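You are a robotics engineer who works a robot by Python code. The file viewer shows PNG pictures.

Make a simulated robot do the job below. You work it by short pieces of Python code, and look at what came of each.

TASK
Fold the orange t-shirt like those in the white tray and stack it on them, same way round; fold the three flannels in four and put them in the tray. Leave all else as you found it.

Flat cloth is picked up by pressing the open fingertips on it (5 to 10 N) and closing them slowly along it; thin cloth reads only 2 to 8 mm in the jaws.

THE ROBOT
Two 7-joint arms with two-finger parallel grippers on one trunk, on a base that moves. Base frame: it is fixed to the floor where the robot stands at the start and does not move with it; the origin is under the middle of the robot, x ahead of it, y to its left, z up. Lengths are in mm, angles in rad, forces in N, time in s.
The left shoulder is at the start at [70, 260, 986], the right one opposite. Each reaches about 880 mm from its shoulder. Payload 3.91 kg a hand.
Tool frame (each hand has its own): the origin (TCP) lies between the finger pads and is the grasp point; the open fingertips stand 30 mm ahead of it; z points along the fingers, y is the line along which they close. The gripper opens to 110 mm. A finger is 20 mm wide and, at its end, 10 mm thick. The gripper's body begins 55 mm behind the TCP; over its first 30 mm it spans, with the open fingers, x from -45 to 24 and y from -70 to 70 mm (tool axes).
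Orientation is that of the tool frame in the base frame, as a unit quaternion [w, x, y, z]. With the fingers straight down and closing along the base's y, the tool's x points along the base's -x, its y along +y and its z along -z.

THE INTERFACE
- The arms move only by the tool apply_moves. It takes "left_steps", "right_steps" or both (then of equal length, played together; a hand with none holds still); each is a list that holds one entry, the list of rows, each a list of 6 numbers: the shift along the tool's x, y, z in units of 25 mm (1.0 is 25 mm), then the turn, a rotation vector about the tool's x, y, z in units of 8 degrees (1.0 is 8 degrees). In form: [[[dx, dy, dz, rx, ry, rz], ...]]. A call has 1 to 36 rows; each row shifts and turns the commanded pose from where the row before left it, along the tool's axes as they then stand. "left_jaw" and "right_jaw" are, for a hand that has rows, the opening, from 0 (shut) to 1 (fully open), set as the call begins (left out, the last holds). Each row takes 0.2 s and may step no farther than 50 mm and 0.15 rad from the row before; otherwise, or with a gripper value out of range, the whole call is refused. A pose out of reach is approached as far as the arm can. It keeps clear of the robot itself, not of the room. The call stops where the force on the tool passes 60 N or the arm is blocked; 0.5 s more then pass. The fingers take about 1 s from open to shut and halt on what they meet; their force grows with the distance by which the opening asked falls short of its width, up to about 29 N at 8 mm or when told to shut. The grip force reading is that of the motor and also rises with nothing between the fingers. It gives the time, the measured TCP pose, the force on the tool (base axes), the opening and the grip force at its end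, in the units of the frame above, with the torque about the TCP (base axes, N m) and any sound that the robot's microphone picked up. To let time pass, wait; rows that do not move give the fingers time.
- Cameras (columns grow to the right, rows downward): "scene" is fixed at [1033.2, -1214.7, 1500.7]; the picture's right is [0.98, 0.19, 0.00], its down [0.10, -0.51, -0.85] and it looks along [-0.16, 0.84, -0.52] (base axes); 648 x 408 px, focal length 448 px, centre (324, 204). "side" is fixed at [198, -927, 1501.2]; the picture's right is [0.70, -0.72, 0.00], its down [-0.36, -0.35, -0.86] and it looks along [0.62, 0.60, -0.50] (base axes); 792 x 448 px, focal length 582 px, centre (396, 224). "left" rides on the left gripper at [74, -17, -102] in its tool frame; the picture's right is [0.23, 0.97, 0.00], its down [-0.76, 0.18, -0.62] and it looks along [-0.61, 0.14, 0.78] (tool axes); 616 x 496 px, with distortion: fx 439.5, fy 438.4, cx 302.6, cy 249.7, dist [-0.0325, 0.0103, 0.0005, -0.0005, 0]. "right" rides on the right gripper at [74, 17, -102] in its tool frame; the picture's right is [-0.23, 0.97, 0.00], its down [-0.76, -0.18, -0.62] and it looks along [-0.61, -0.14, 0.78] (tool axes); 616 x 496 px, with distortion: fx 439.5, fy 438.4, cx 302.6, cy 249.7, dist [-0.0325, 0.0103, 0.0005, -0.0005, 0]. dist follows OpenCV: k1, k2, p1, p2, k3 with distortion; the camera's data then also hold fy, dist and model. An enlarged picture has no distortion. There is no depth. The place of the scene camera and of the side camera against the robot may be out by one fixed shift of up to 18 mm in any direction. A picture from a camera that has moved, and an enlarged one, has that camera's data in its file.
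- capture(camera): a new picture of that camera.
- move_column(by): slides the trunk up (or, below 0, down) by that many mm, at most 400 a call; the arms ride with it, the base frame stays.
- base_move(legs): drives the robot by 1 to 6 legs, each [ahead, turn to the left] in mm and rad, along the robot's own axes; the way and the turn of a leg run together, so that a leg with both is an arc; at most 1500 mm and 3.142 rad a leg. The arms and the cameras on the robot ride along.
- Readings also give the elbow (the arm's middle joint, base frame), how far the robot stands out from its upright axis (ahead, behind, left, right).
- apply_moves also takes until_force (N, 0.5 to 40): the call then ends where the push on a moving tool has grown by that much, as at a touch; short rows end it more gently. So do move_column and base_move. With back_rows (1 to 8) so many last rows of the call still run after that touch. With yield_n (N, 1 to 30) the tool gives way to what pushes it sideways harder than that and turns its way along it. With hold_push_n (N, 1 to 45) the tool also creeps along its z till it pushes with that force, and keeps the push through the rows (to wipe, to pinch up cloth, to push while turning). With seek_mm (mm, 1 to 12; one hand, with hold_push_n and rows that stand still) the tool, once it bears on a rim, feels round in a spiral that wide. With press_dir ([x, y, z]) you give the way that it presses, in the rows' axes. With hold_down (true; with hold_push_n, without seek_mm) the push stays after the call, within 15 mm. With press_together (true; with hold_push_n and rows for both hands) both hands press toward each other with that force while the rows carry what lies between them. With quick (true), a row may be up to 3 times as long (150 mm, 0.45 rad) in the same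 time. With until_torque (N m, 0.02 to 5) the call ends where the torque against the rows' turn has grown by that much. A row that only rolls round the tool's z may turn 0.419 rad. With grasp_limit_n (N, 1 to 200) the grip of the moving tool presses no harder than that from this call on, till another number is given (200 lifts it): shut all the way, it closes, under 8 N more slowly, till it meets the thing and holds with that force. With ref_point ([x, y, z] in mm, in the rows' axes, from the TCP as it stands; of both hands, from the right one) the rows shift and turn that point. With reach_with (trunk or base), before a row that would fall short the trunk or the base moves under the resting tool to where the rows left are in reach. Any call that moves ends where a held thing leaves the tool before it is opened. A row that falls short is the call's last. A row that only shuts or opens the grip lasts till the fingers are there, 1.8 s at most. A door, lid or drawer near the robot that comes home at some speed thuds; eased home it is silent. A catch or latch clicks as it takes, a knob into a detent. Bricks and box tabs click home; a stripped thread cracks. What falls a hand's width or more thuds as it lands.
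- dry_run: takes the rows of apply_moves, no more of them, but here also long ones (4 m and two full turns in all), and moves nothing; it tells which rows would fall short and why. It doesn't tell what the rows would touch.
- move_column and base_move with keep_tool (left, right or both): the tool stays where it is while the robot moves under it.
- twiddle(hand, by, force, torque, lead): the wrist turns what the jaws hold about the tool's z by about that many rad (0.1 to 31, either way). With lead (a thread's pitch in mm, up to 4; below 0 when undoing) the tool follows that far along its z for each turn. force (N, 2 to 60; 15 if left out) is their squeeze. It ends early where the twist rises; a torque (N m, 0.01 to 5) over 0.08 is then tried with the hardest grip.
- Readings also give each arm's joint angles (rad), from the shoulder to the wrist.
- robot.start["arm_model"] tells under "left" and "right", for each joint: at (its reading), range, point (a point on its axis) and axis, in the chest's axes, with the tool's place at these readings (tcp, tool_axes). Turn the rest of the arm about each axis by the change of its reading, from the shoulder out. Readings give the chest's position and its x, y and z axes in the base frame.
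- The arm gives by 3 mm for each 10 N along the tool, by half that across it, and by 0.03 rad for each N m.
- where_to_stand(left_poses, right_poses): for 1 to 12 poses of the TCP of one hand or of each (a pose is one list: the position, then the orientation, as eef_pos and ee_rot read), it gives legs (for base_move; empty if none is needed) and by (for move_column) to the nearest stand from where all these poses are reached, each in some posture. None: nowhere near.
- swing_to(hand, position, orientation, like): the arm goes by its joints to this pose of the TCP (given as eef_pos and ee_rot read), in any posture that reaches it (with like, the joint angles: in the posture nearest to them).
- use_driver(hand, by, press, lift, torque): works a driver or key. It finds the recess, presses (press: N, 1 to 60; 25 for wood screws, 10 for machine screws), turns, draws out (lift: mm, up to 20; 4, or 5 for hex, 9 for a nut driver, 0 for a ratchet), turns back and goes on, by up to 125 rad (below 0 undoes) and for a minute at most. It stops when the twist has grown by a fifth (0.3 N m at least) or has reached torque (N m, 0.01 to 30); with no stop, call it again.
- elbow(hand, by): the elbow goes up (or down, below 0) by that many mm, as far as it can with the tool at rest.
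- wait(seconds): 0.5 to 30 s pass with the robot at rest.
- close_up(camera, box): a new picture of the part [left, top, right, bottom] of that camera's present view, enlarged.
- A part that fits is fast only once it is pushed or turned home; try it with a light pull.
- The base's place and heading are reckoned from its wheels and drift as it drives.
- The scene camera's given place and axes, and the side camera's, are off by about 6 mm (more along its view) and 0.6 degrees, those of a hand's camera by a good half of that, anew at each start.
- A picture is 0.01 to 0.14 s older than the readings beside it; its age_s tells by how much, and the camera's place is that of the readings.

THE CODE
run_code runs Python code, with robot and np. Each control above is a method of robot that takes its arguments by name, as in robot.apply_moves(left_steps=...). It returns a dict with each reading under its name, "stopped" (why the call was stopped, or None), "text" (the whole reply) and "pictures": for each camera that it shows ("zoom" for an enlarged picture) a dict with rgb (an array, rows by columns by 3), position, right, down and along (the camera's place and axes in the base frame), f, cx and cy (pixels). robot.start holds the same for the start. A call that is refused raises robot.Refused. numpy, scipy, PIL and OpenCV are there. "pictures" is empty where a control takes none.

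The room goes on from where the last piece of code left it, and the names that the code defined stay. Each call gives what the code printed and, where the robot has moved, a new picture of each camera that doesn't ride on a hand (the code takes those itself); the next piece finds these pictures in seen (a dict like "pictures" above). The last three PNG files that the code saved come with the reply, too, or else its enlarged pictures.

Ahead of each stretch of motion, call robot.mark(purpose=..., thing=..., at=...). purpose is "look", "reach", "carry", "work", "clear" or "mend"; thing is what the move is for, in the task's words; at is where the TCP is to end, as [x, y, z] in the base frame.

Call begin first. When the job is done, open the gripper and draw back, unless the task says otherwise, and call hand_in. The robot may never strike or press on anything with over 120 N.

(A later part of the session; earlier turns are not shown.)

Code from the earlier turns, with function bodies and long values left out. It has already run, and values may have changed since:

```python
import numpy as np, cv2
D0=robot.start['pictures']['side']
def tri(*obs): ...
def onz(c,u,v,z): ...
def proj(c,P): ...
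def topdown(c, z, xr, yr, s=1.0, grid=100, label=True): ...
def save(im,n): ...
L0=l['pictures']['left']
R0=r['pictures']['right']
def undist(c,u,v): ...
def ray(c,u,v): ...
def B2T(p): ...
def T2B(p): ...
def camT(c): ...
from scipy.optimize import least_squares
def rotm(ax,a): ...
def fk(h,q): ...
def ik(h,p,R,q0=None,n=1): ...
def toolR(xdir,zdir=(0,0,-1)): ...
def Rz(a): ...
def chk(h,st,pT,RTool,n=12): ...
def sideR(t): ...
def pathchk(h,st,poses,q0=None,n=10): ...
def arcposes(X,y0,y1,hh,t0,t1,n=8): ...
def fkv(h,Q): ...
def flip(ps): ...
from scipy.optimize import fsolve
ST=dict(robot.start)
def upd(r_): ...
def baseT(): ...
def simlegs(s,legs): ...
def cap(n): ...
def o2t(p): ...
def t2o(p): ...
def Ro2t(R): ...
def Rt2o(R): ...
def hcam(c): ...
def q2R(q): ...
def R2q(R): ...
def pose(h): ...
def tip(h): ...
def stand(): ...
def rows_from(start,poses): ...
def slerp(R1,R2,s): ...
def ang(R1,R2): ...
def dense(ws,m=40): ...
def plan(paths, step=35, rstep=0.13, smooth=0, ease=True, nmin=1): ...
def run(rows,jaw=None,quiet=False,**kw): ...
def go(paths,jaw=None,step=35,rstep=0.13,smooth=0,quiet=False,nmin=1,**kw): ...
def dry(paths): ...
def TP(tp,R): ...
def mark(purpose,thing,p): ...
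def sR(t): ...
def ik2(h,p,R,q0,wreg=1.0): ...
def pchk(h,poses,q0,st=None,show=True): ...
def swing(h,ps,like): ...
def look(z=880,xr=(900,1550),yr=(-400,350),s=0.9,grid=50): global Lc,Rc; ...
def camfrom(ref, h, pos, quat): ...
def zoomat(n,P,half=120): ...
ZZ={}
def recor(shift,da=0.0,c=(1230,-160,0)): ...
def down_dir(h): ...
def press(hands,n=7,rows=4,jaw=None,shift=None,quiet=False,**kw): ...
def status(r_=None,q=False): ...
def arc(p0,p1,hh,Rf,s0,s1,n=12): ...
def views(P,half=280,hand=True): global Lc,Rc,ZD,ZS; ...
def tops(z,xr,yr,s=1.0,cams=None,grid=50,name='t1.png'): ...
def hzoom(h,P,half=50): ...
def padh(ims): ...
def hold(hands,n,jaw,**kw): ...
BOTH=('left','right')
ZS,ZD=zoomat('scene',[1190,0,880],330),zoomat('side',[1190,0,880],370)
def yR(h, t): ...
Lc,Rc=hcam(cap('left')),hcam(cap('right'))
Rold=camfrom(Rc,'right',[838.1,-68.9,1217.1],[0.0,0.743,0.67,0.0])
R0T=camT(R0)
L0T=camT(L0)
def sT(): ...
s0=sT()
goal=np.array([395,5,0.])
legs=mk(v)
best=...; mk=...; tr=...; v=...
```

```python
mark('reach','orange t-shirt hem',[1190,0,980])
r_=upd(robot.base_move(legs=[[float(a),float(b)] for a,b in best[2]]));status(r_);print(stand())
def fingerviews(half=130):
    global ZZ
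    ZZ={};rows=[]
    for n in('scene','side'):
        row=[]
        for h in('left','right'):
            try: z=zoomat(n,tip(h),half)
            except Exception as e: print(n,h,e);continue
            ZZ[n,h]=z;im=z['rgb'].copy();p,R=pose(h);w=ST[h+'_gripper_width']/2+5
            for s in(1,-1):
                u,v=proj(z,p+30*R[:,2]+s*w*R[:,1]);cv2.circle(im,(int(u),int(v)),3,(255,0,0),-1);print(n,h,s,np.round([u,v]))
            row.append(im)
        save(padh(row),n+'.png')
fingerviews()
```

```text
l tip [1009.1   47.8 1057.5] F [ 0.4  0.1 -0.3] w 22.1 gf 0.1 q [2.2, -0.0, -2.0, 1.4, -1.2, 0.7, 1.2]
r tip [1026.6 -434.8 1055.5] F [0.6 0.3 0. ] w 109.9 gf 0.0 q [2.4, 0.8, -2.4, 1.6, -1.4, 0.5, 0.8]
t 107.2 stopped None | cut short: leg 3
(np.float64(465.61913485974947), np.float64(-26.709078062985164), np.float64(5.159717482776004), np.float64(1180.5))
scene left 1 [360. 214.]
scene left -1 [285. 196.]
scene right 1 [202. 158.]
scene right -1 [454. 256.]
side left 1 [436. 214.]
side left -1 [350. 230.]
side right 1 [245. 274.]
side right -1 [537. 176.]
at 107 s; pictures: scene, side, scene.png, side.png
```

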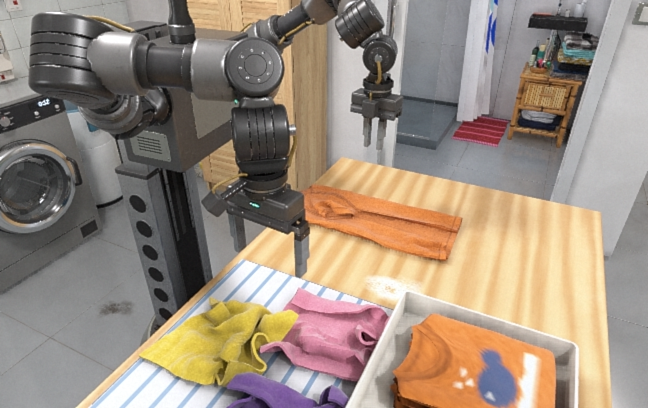

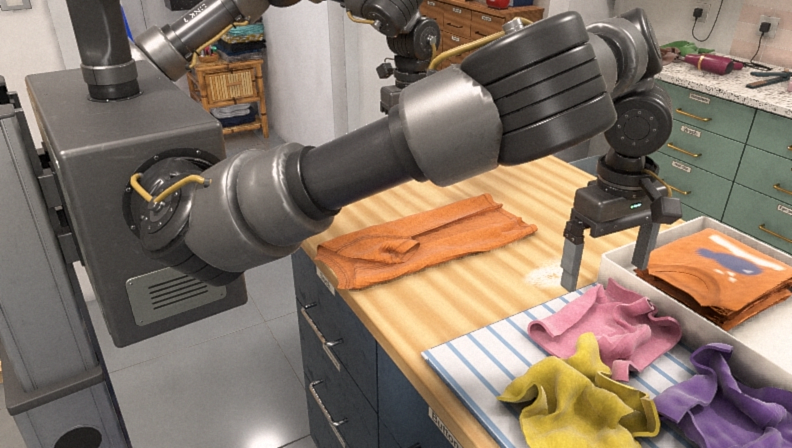

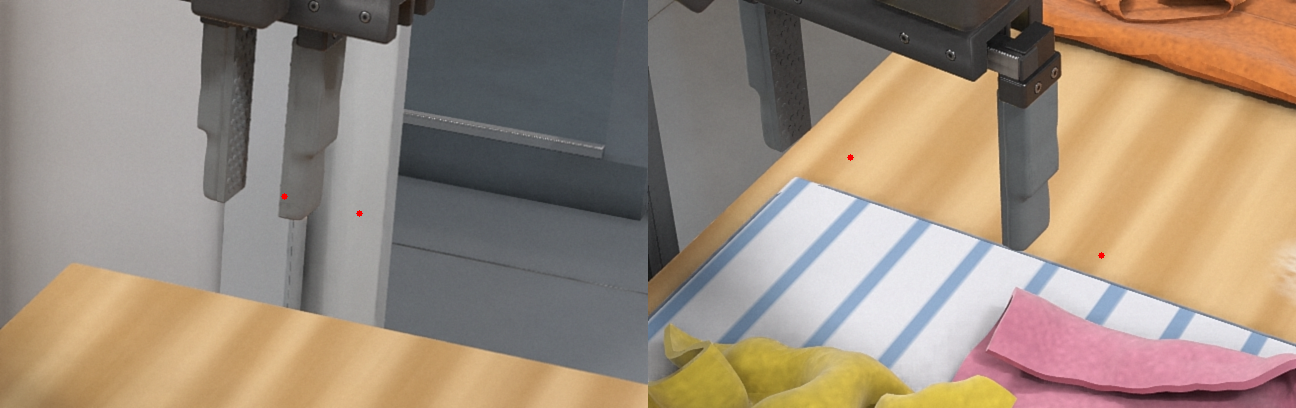

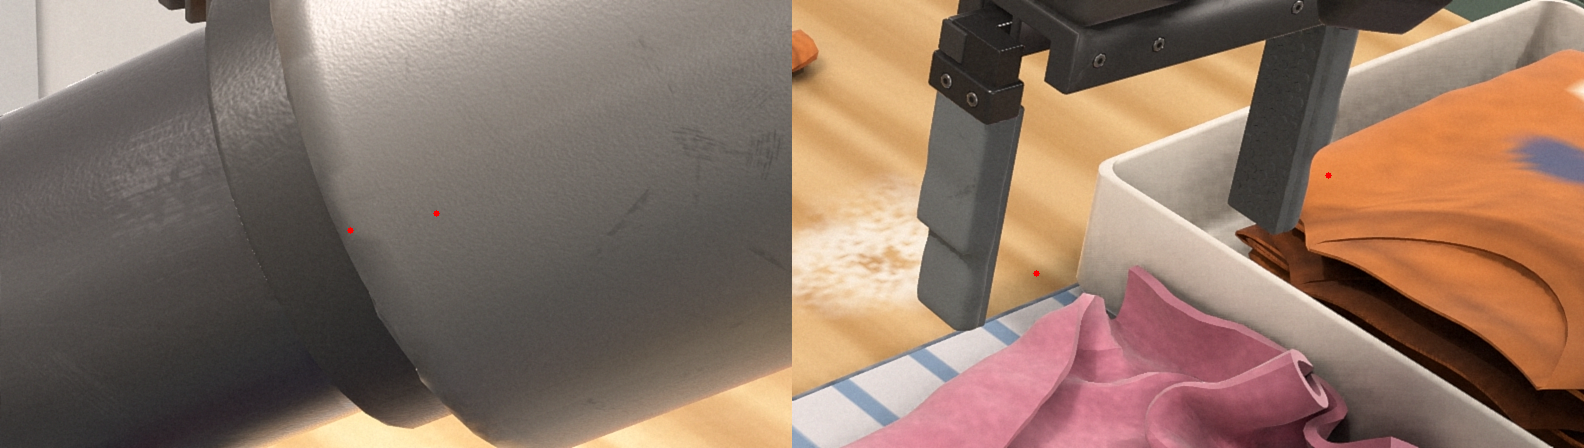

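```python
def register(obs,rot=True):
    pts={}
    for (n,h,s) in obs:
        p,R=pose(h);w=ST[h+'_gripper_width']/2+5;pts[n,h,s]=p+30*R[:,2]+s*w*R[:,1]
    c=np.mean(list(pts.values()),0)
    def f(x):
        out=[]
        for k,uv in obs.items():
            q=Rz(np.radians(x[2]) if rot else 0)@(pts[k]-c)+c+[x[0],x[1],0];o,d=ray(ZZ[k[0],k[1]],*uv);e=(q-o)-d*((q-o)@d);out+=list(e)
        return np.array(out+[x[2]*1e-3])
    r2=least_squares(f,[0,0,0]);print('shift',r2.x.round(2),'resid',np.linalg.norm(r2.fun[:-1].reshape(-1,3),axis=1).round(1))
    recor((r2.x[0],r2.x[1],0),r2.x[2] if rot else 0,(c[0],c[1],0));print(np.round(stand(),1))
register({('scene','left',1):(297,213),('scene','left',-1):(222,196),('scene','right',1):(140,143),('scene','right',-1):(377,238),('side','right',1):(163,311),('side','right',-1):(474,213)})
Lc,Rc=hcam(cap('left')),hcam(cap('right'));save(np.hstack([Lc['rgb'],Rc['rgb']]),'h.png')
save(padh([topdown(Lc,881,(740,1300),(-200,300),1.1,grid=50),topdown(Rc,885,(740,1300),(-600,0),1.1,grid=50)]),'t1.png')
```

```text
shift [-29.44  -3.11  -0.89] resid [3.2 3.5 2.6 0.9 2.5 1.5]
[ 440.1  -21.2    4.3 1180.5]
at 107 s; pictures: h.png, t1.png
```

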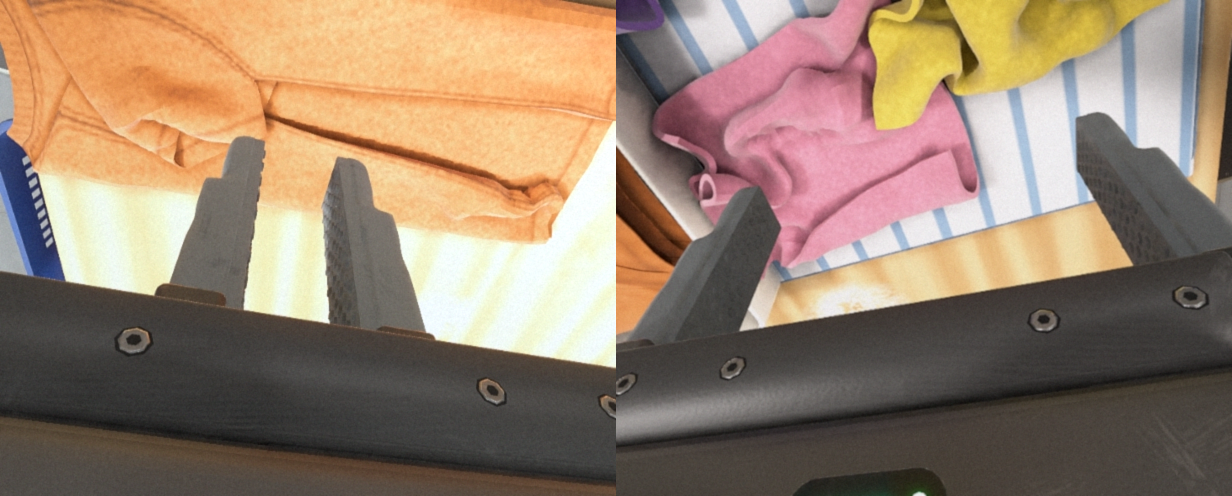

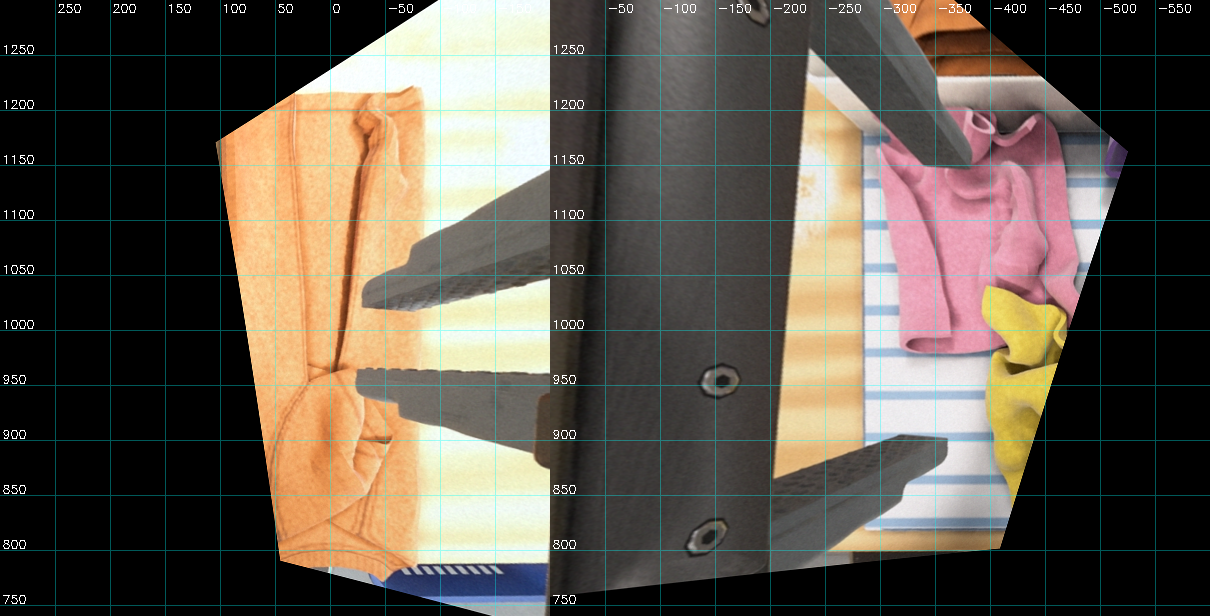

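```python
r_=upd(robot.base_move(legs=[[30,-0.055]]));status(r_);print(np.round(stand(),1))
def xR(h,splay=0,fwd=0):  # closing along X, camera outward; hand leans outward by splay, fingers point forward by fwd
    s=1 if h=='left' else -1
    return rotm((0,1,0),-np.radians(fwd))@rotm((1,0,0),-s*np.radians(splay))@toolR((0,s,0))
print(xR('left',20,10)[:,2])
for sp,fw in ((20,0),(30,0),(30,2),(35,3),(30,5)):
    print(sp,fw);dry({'left':[TP([1196,60,920],xR('left',sp,fw)),TP([1196,60,879],xR('left',sp,fw))],'right':[TP([1196,-45,920],xR('right',sp,fw)),TP([1196,-45,879],xR('right',sp,fw))]})
```

```text
l tip [1013.8   17.4 1059.4] F [ 0.4 -0.2 -0.1] w 22.1 gf 0.0 q [2.2, -0.0, -2.0, 1.4, -1.2, 0.7, 1.2]
r tip [ 998.5 -464.7 1057.4] F [-0.3 -0.2  0.2] w 109.9 gf 0.1 q [2.4, 0.8, -2.4, 1.6, -1.4, 0.5, 0.8]
t 108.7 stopped None
[ 466.3  -19.3    1.3 1180.6]
[ 0.16317591 -0.34202014 -0.92541658]
20 0
every row is in reach
30 0
every row is in reach
30 2
every row is in reach
35 3
every row is in reach
30 5
every row is in reach
at 109 s; pictures: scene, side
```

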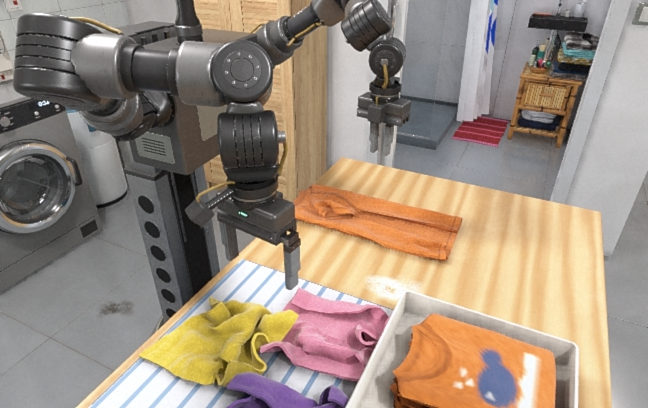

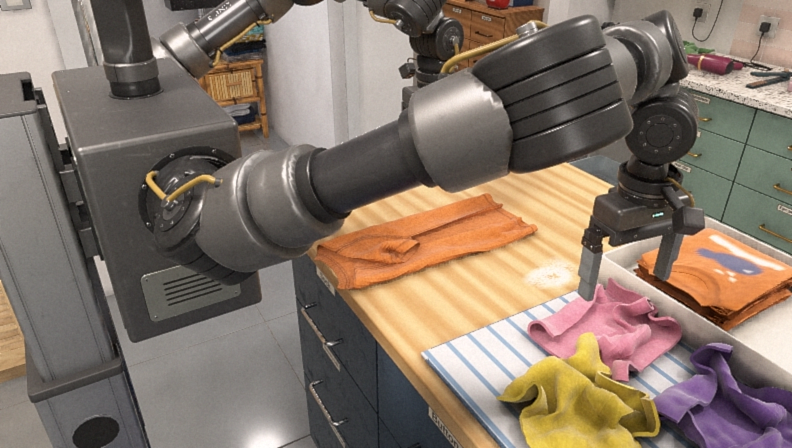

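```python
def hf(h,sp,fe,xe=805):
    y=62 if h=='left' else -48
    return [TP([1198,y,920],xR(h,sp,0)),TP([1198,y,878],xR(h,sp,0)),TP([1130,y,965],xR(h,sp,0)),TP([1000,y,1000],xR(h,sp,fe*.3)),TP([880,y,970],xR(h,sp,fe*.7)),TP([xe,y,905],xR(h,sp,fe))]
for sp,fe in ((10,0),(15,0),(15,20),(15,35),(25,20),(25,35)):
    print(sp,fe);dry({h:hf(h,sp,fe) for h in BOTH})
```

```text
10 0
left hand would fall short: row 1, 2 (row 1: joint 3 at its end (1 is at the shoulder); short by 37.0 mm and 0.017 rad; another posture of the arm reaches the last pose; with reach_with the robot looks for a place from which the rows are in reach)
right hand would fall short: row 1, 2 (row 1: joint 3 at its end (1 is at the shoulder); short by 40.0 mm and 0.017 rad; another posture of the arm reaches the last pose; with reach_with the robot looks for a place from which the rows are in reach)
15 0
left hand would fall short: row 1, 2 (row 1: joint 3 at its end (1 is at the shoulder); short by 21.0 mm and 0.017 rad; another posture of the arm reaches the last pose; with reach_with the robot looks for a place from which the rows are in reach)
right hand would fall short: row 1, 2 (row 1: joint 3 at its end (1 is at the shoulder); short by 20.0 mm and 0.017 rad; another posture of the arm reaches the last pose; with reach_with the robot looks for a place from which the rows are in reach)
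15 20
left hand would fall short: row 1, 2, 6 (row 1: joint 3 at its end (1 is at the shoulder); short by 21.0 mm and 0.017 rad; the last pose is in reach with the trunk moved by 100.0 mm; with reach_with the robot looks for a place from which the rows are in reach)
right hand would fall short: row 1, 2, 6 (row 1: joint 3 at its end (1 is at the shoulder); short by 20.0 mm and 0.017 rad; the last pose is in reach with the trunk moved by 50.0 mm; with reach_with the robot looks for a place from which the rows are in reach)
15 35
left hand would fall short: row 1, 2, 6 (row 1: joint 3 at its end (1 is at the shoulder); short by 21.0 mm and 0.017 rad; the last pose is in reach with the trunk moved by 100.0 mm; with reach_with the robot looks for a place from which the rows are in reach)
right hand would fall short: row 1, 2, 6 (row 1: joint 3 at its end (1 is at the shoulder); short by 20.0 mm and 0.017 rad; the last pose is in reach with the trunk moved by 100.0 mm; with reach_with the robot looks for a place from which the rows are in reach)
25 20
left hand would fall short: row 6 (row 6: joint 4 at its end (1 is at the shoulder); short by 65.0 mm and 0.07 rad; the last pose is in reach with the trunk moved by 100.0 mm; with reach_with the robot looks for a place from which the rows are in reach)
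right hand would fall short: row 6 (row 6: joint 4 at its end (1 is at the shoulder); short by 53.0 mm and 0.052 rad; the last pose is in reach with the trunk moved by 100.0 mm; with reach_with the robot looks for a place from which the rows are in reach)
25 35
left hand would fall short: row 6 (row 6: joint 4 at its end (1 is at the shoulder); short by 103.0 mm and 0.175 rad; the last pose is in reach with the trunk moved by 100.0 mm; with reach_with the robot looks for a place from which the rows are in reach)
right hand would fall short: row 6 (row 6: joint 4 at its end (1 is at the shoulder); short by 98.0 mm and 0.175 rad; the last pose is in reach with the trunk moved by 100.0 mm; with reach_with the robot looks for a place from which the rows are in reach)
at 109 s; pictures: scene, side
```

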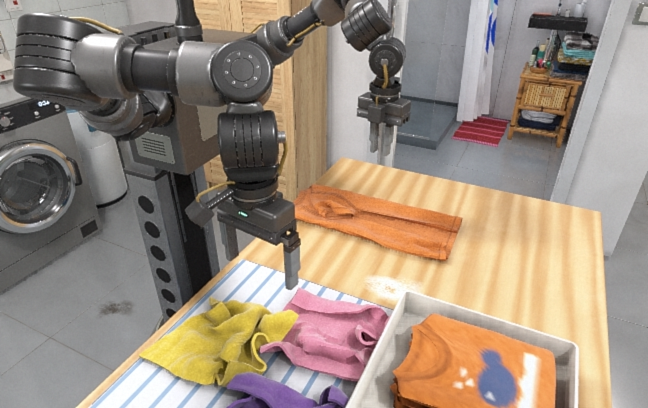

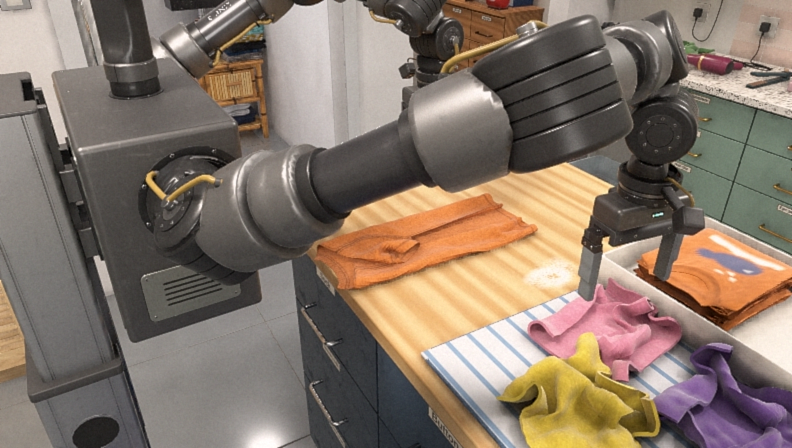

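```python
SP=23
mark('reach','orange t-shirt hem',[1198,0,905])
go({'left':[TP([1150,62,975],xR('left',SP*.8)),TP([1196,62,922],xR('left',SP))],'right':[TP([1150,-110,985],xR('right',SP*.8)),TP([1196,-48,922],xR('right',SP))]},jaw=32,step=38,smooth=14)
Lc,Rc=hcam(cap('left')),hcam(cap('right'));save(np.hstack([Lc['rgb'],Rc['rgb']]),'h.png')
tops(882,(1080,1260),(-110,130),3,cams=[Lc,Rc],grid=20)
```

```text
l tip [1195.5   62.7  921.7] F [-0.9  0.3 -0.1] w 32.3 gf 0.1 q [1.7, -0.1, -2.5, 0.3, -0.7, 1.2, 1.1]
r tip [1195.5  -46.9  921.4] F [0.  0.3 0. ] w 32.0 gf 0.1 q [1.7, -0.2, -2.5, 0.3, -0.7, 1.1, 1.1]
t 111.9 stopped None
at 112 s; pictures: scene, side, h.png, t1.png
```

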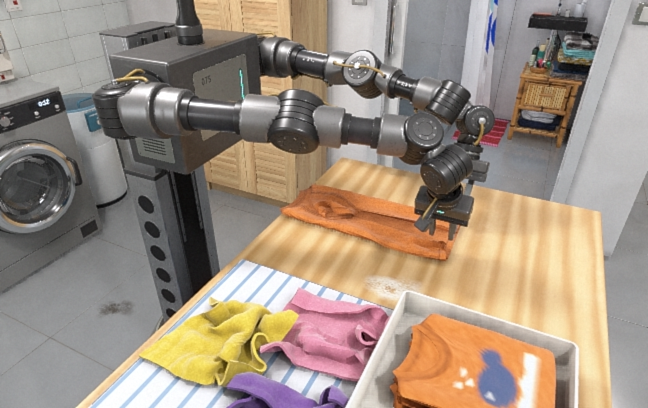

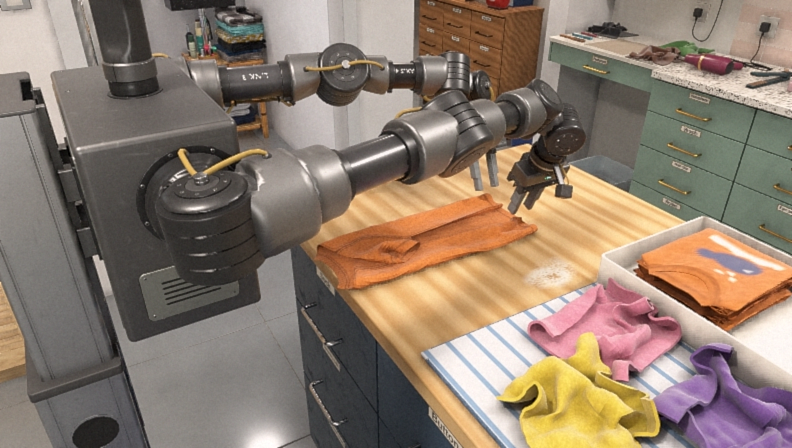

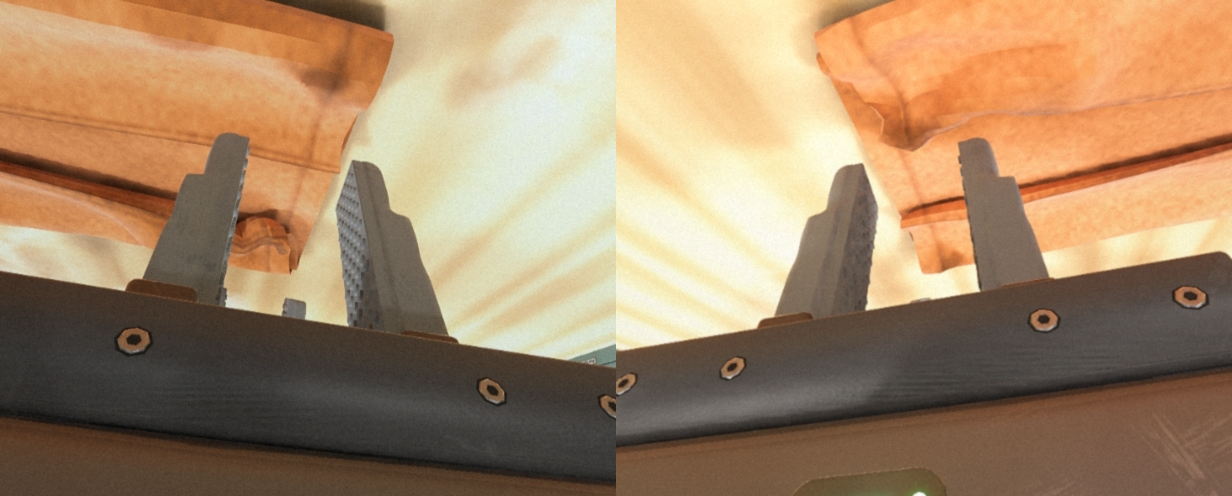

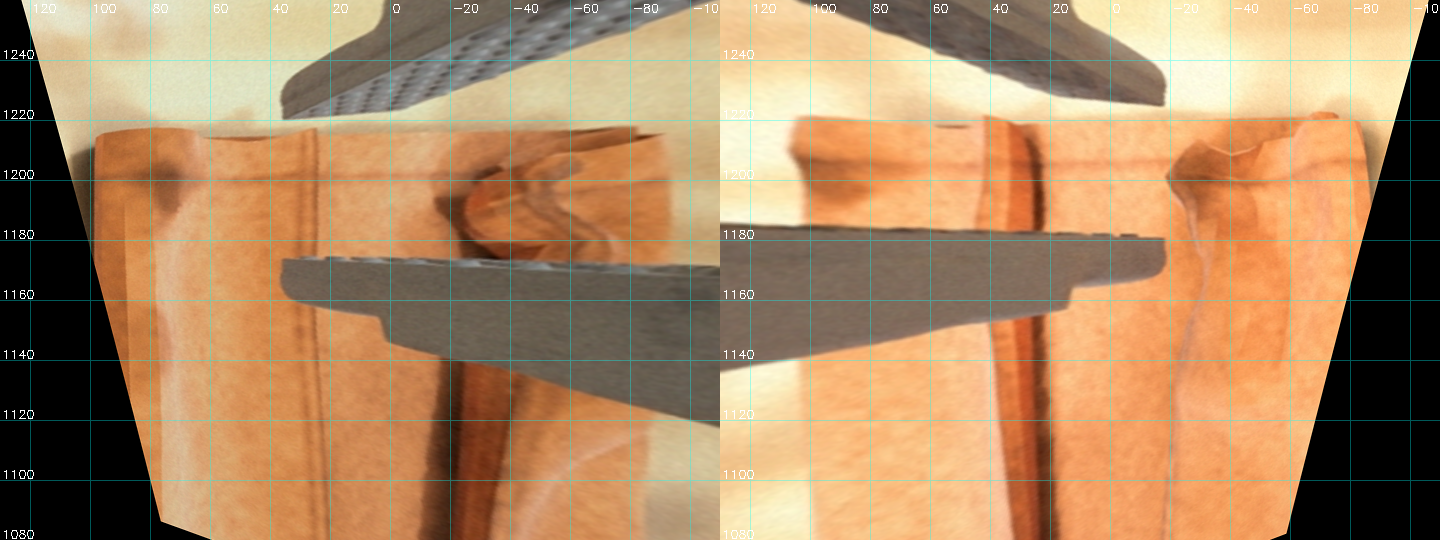

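```python
go({'left':[TP([1194,62,886],xR('left',SP))],'right':[TP([1195,-50,886],xR('right',SP))]},step=14,quiet=True)
mark('work','orange t-shirt hem',[1182,0,905])
def pressT(hands,n=7,rows=4,jaw=None,shift=None,quiet=False,**kw):
    # press along each tool's own z
    rw={}
    for h in hands:
        d=np.zeros(3) if shift is None else pose(h)[1].T@np.array(shift[h],float)/25/rows
        rw[h]=[[float(d[0]),float(d[1]),float(d[2]),0,0,0]]*rows
    return run(rw,jaw,quiet,hold_push_n=n,**kw)
pressT(BOTH,8,rows=5)
pressT(BOTH,8,rows=2,jaw=19,shift={h:[-6,0,0] for h in BOTH},quiet=True)
pressT(BOTH,8,rows=4,jaw=0,shift={h:[-6,0,0] for h in BOTH})
Lc,Rc=hcam(cap('left')),hcam(cap('right'));save(np.hstack([Lc['rgb'],Rc['rgb']]),'h.png')
```

```text
l tip [1194.2   60.   881.9] F [0.1 1.7 6. ] w 32.3 gf 0.0 q [1.6, -0.1, -2.5, 0.3, -0.6, 1.1, 1.1]
r tip [1195.8  -47.   881.7] F [ 0.1 -1.6  8.2] w 32.0 gf 0.1 q [1.6, -0.2, -2.5, 0.3, -0.6, 1.1, 1.1]
t 114.4 stopped None | left_mean force: [0.07, 1.02, 4.19] / right_mean force: [0.09, -1.01, 3.89]
l tip [1183.2   58.7  881.6] F [ 1.8 -0.2  8. ] w 5.0 gf 19.0 q [1.6, -0.1, -2.4, 0.4, -0.8, 1.0, 1.0]
r tip [1184.7  -45.7  881.4] F [2.4 0.2 8. ] w 3.3 gf 13.3 q [1.6, -0.1, -2.3, 0.4, -0.8, 0.9, 1.0]
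t 116.6 stopped None
at 117 s; pictures: scene, side, h.png
```

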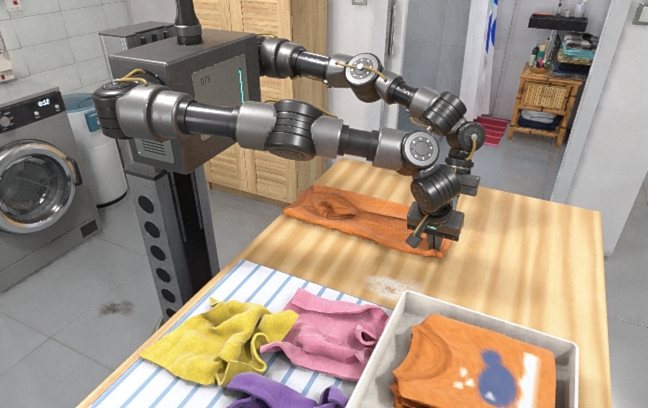

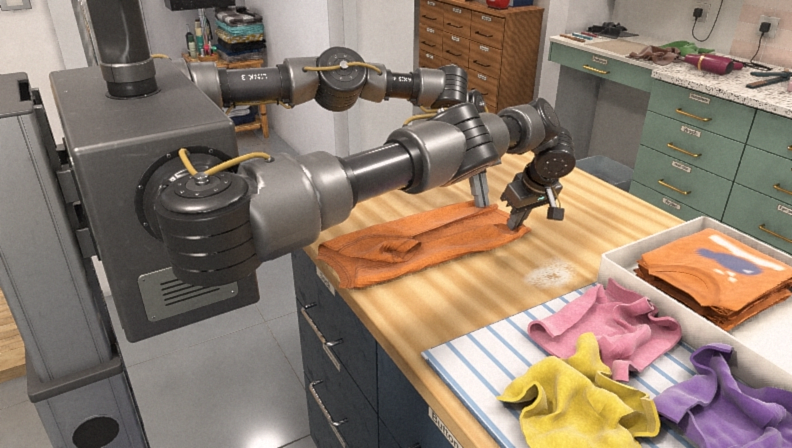

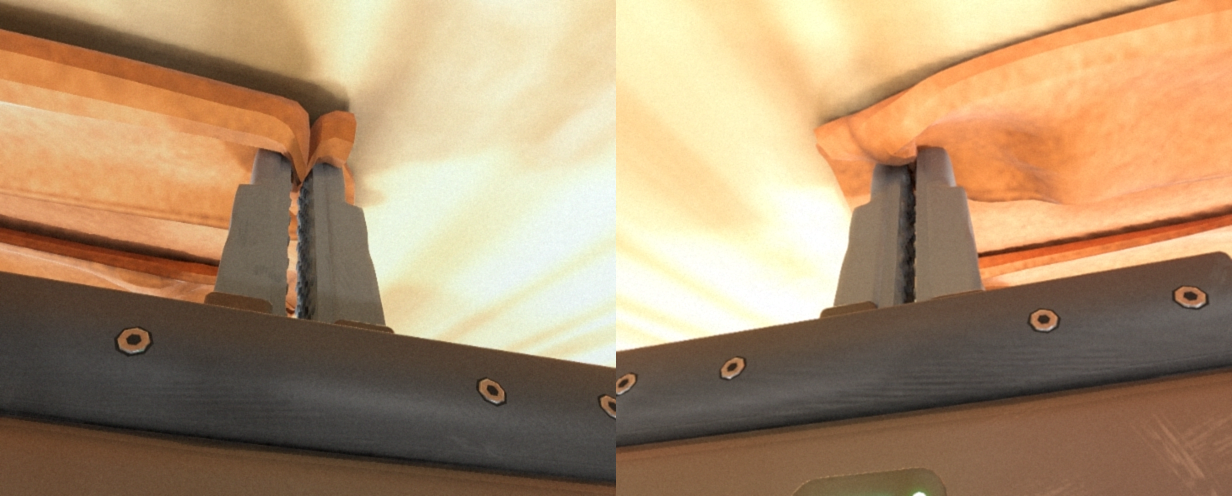

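```python
mark('work','orange t-shirt hem',[795,0,925])
go({'left':[TP([1168,60,925],xR('left',SP)),TP([1120,61,968],xR('left',20,3)),TP([1065,61,988],xR('left',18,10))],
    'right':[TP([1169,-47,925],xR('right',SP)),TP([1121,-48,968],xR('right',20,3)),TP([1066,-48,988],xR('right',18,10))]},jaw=0,step=24,smooth=14)
views([1000,0,920],260)
```

```text
l tip [1065.2   59.6  983.9] F [-0.7  0.   0.2] w 5.0 gf 17.9 q [1.9, 0.3, -1.8, 1.6, -1.1, 0.2, 1.3]
r tip [1066.1  -47.6  983.9] F [ 0.2  0.1 -0.1] w 3.3 gf 12.6 q [1.8, 0.3, -1.7, 1.6, -1.1, 0.2, 1.3]
t 118.8 stopped None
at 119 s; pictures: scene, side, z.png, h.png
```

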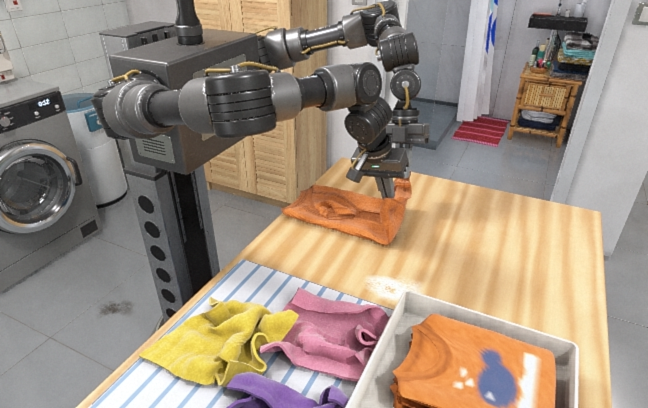

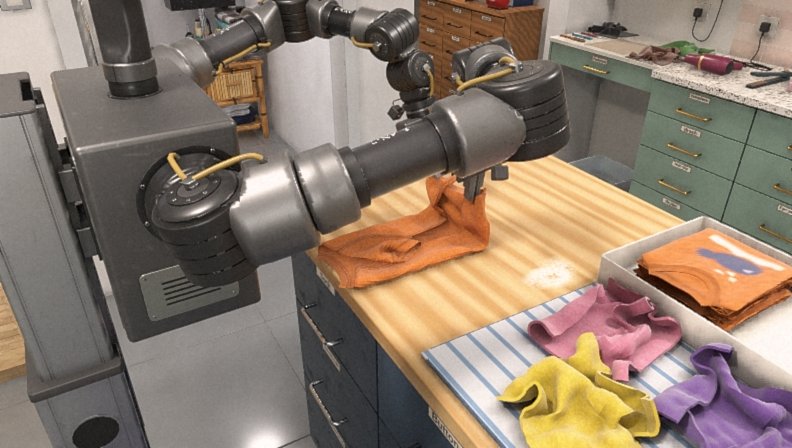

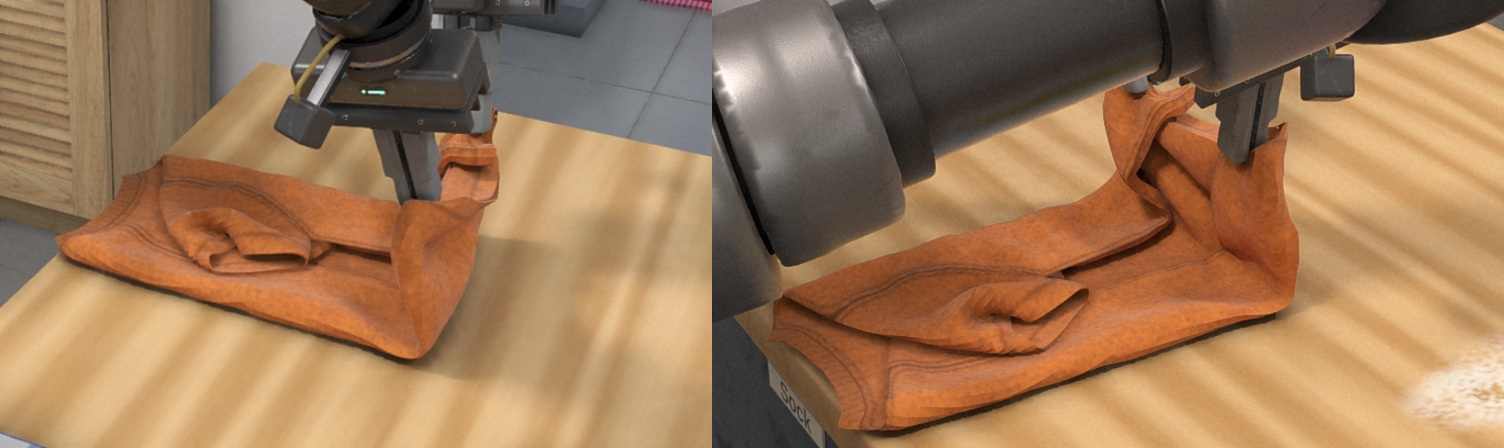

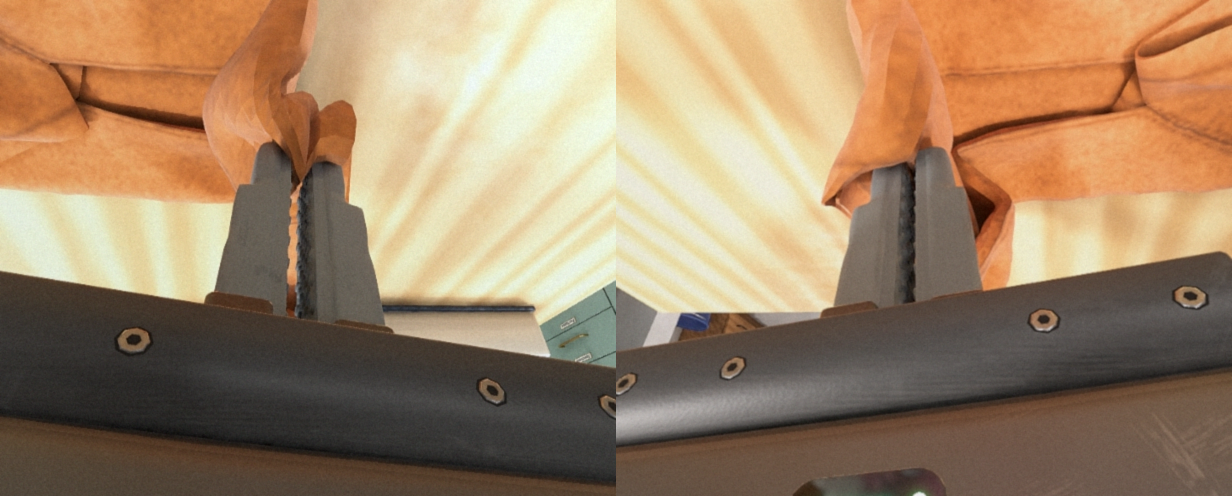

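```python
r_=upd(robot.base_move(legs=[[-170,0]]));status(r_);print(np.round(stand(),1))
P={'left':[TP([855,61,960],xR('left',16,30)),TP([828,61,922],xR('left',14,48))],'right':[TP([856,-48,960],xR('right',16,30)),TP([829,-48,922],xR('right',14,48))]}
d_=dry(P)
if 'every row' in d_['text']: go(P,step=20,rstep=0.1,smooth=14)
views([890,0,900],200)
```

```text
l tip [897.3  57.8 982.9] F [-0.3 -0.1  0. ] w 5.0 gf 18.4 q [1.9, 0.3, -1.8, 1.6, -1.1, 0.2, 1.3]
r tip [898.8 -50.1 983.5] F [0.4 0.4 0.2] w 3.3 gf 12.8 q [1.8, 0.3, -1.7, 1.6, -1.1, 0.2, 1.3]
t 121.0 stopped None
[ 299.5  -22.7    1.7 1180.5]
every row is in reach
l tip [827.6  60.7 922. ] F [-1.1  0.4  0.6] w 4.0 gf 29.2 q [1.8, 0.2, -2.0, 2.3, -1.2, -1.0, 1.8]
r tip [828.9 -48.2 922.1] F [ 0.  -0.1  0.1] w 3.3 gf 12.4 q [1.8, 0.0, -2.1, 2.2, -1.3, -0.9, 2.1]
t 123.2 stopped None
at 123 s; pictures: scene, side, z.png, h.png
```

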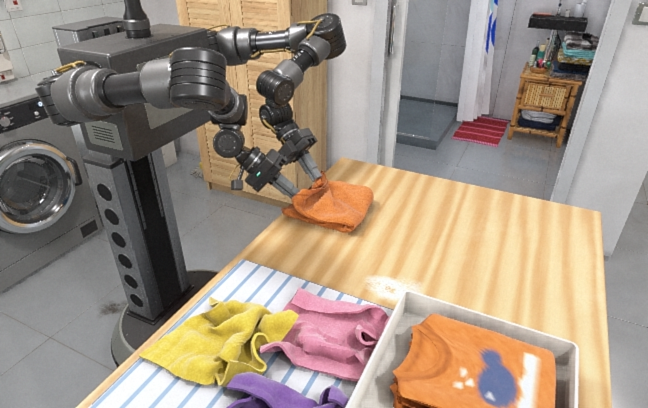

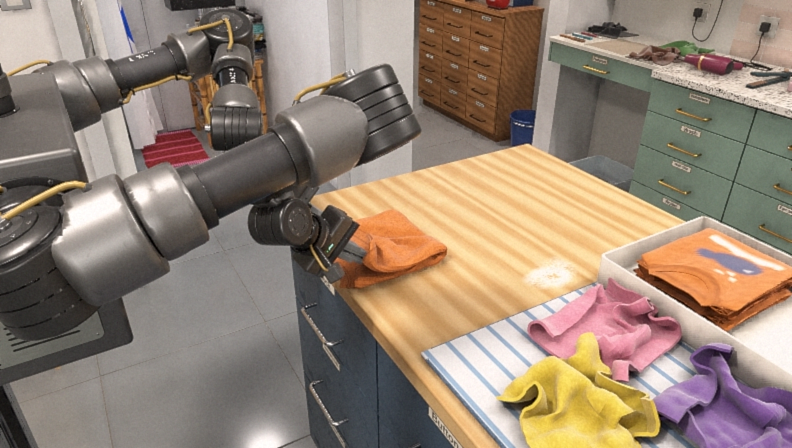

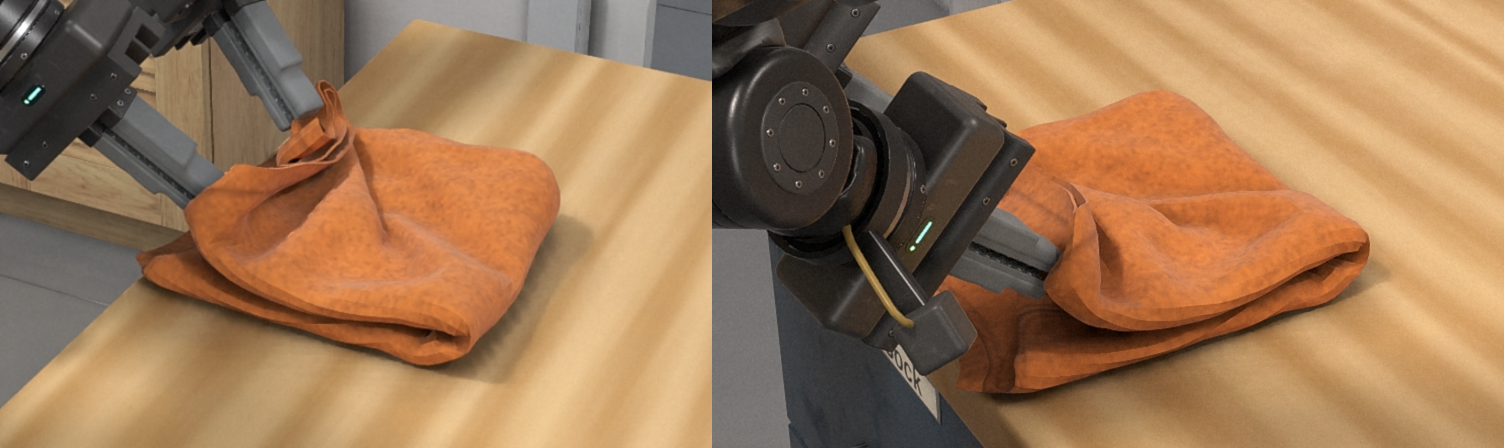

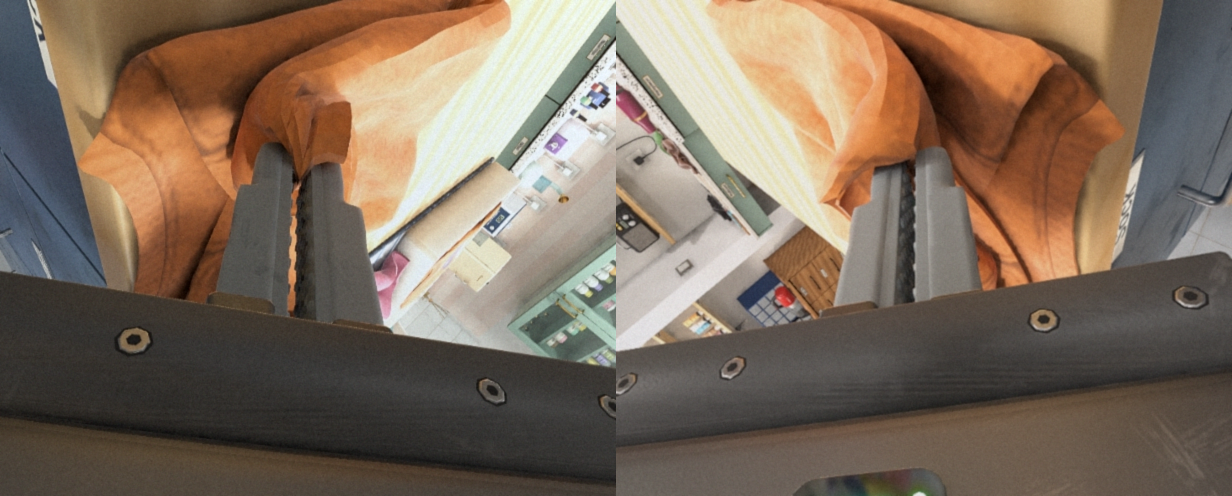

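```python
k=648/712
print('fold R',tri((ZS,472*k,335*k),(ZD,657,243)), onz(ZS,472*k,335*k,893).round(),onz(ZD,657,243,893).round())
print('fold L',onz(ZS,558*k,195*k,893).round(),onz(ZD,470,95,900).round())
print('collar R',tri((ZS,137*k,258*k),(ZD,245,383),(Rc,508,133)),'collar L',onz(Lc,80,165,879).round(), onz(Rc,508,133,879).round())
tops(892,(740,1050),(-130,140),2.2,cams=[ZS,ZD],grid=25)
```

```text
fold R (array([993.95220521, -79.79402508, 901.16767103]), [2.3, 2.3]) [989. -65. 893.] [1000.  -73.  893.]
fold L [977.  92. 893.] [990.  96. 900.]
collar R (array([779.08237114, -57.67512372, 878.83415823]), [0.3, 2.2, 2.4]) collar L [772.  62. 879.] [782. -57. 879.]
at 123 s; pictures: t1.png
```

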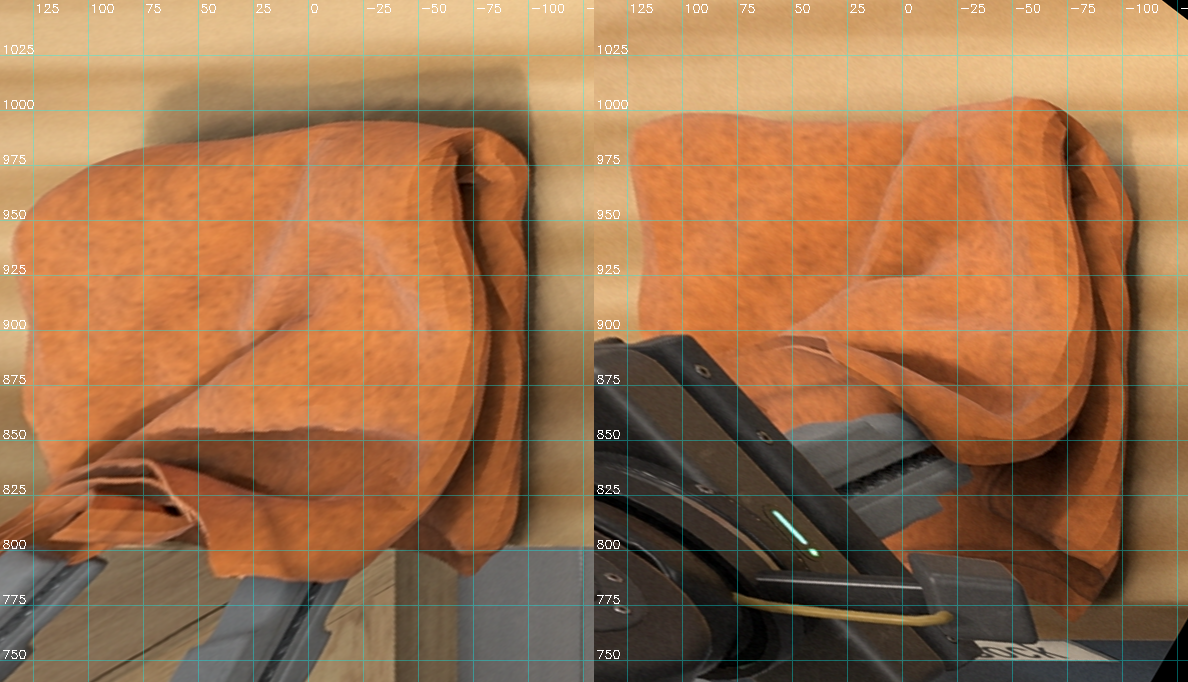

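```python
P={'left':[TP([818,65,908],xR('left',10,56)),TP([808,67,897],xR('left',8,64))],'right':[TP([818,-55,908],xR('right',10,56)),TP([805,-59,897],xR('right',8,64))]}
P2={'left':[TP([785,69,905],xR('left',8,60)),TP([790,90,985],xR('left',8,25))],'right':[TP([785,-62,905],xR('right',8,60)),TP([770,-90,975],xR('right',8,35))]}
d_=dry({h:P[h]+P2[h] for h in BOTH})
if 'every row' in d_['text']:
    go(P,step=12,rstep=0.08,smooth=10)
    mark('clear','orange t-shirt',[780,0,1000])
    hold(BOTH,2,26,quiet=True)
    go(P2,step=22,rstep=0.12,smooth=10)
    views([890,0,900],200)
    tops(895,(740,1050),(-130,140),2.2,cams=[ZS,ZD],grid=25)
```

```text
left hand would fall short: row 1, 2, 3, 4 (row 1: the arm would meet the other arm; short by 4.0 mm and 0.035 rad; another posture of the arm reaches the last pose; with reach_with the robot looks for a place from which the rows are in reach)
right hand would fall short: row 2, 3, 4 (row 2: joint 2, 5 at its end (1 is at the shoulder); short by 20.0 mm and 0.14 rad; another posture of the arm reaches the last pose; with reach_with the robot looks for a place from which the rows are in reach)
at 123 s; pictures: scene, side
```

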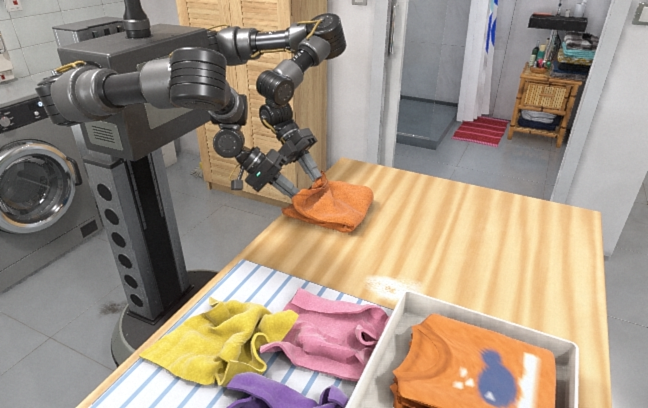

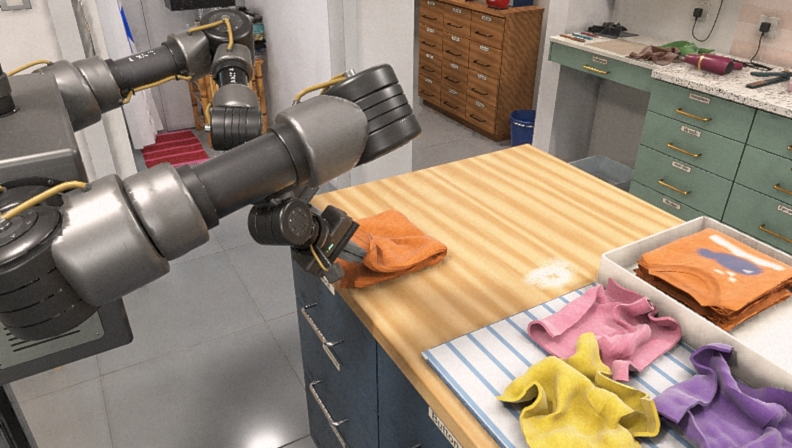

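```python
ok=None
for sp,fe in ((18,60),(18,55),(22,55),(18,50)):
    P={'left':[TP([818,65,908],xR('left',(14+sp)/2,(48+fe)/2)),TP([808,67,897],xR('left',sp,fe))],'right':[TP([818,-55,908],xR('right',(14+sp)/2,(48+fe)/2)),TP([805,-59,897],xR('right',sp,fe))]}
    P2={'left':[TP([788,72,906],xR('left',sp,fe-5)),TP([800,95,985],xR('left',12,20))],'right':[TP([788,-64,906],xR('right',sp,fe-5)),TP([780,-95,975],xR('right',12,30))]}
    print(sp,fe);d_=dry({h:P[h]+P2[h] for h in BOTH})
    if 'every row' in d_['text']: ok=(sp,fe);break
if ok:
    go(P,step=12,rstep=0.08,smooth=10)
    mark('clear','orange t-shirt',[780,0,1000])
    hold(BOTH,2,26,quiet=True)
    go(P2,step=22,rstep=0.12,smooth=10)
    views([890,0,900],200)
    tops(895,(740,1050),(-130,140),2.2,cams=[ZS,ZD],grid=25)
```

```text
18 60
left hand would fall short: row 2, 3 (row 2: joint 3, 5 at its end (1 is at the shoulder); short by 7.0 mm and 0.052 rad; another posture of the arm reaches the last pose; with reach_with the robot looks for a place from which the rows are in reach)
right hand would fall short: row 2, 3 (row 2: joint 2, 3, 5 at its end (1 is at the shoulder); short by 11.0 mm and 0.052 rad; another posture of the arm reaches the last pose; with reach_with the robot looks for a place from which the rows are in reach)
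18 55
every row is in reach
l tip [807.3  67.1 898.4] F [-1.6 -0.1  1.7] w 4.0 gf 29.1 q [1.6, 0.3, -2.1, 2.3, -1.2, -1.3, 1.8]
r tip [804.8 -58.6 897.4] F [-0.2  0.3 -0.1] w 3.0 gf 12.0 q [1.8, -0.3, -2.5, 2.3, -1.5, -1.2, 2.9]
t 125.0 stopped None
l tip [800.2  95.5 984.5] F [-0.3  0.4  0.3] w 26.1 gf 0.1 q [1.9, 0.4, -1.8, 2.2, -1.1, -0.1, 1.6]
r tip [779.5 -95.  975.2] F [ 0.2 -0.3  0.1] w 26.1 gf 0.1 q [2.1, 0.2, -2.1, 2.4, -1.0, -0.4, 2.0]
t 128.1 stopped None
at 128 s; pictures: scene, side, z.png, h.png, t1.png
```

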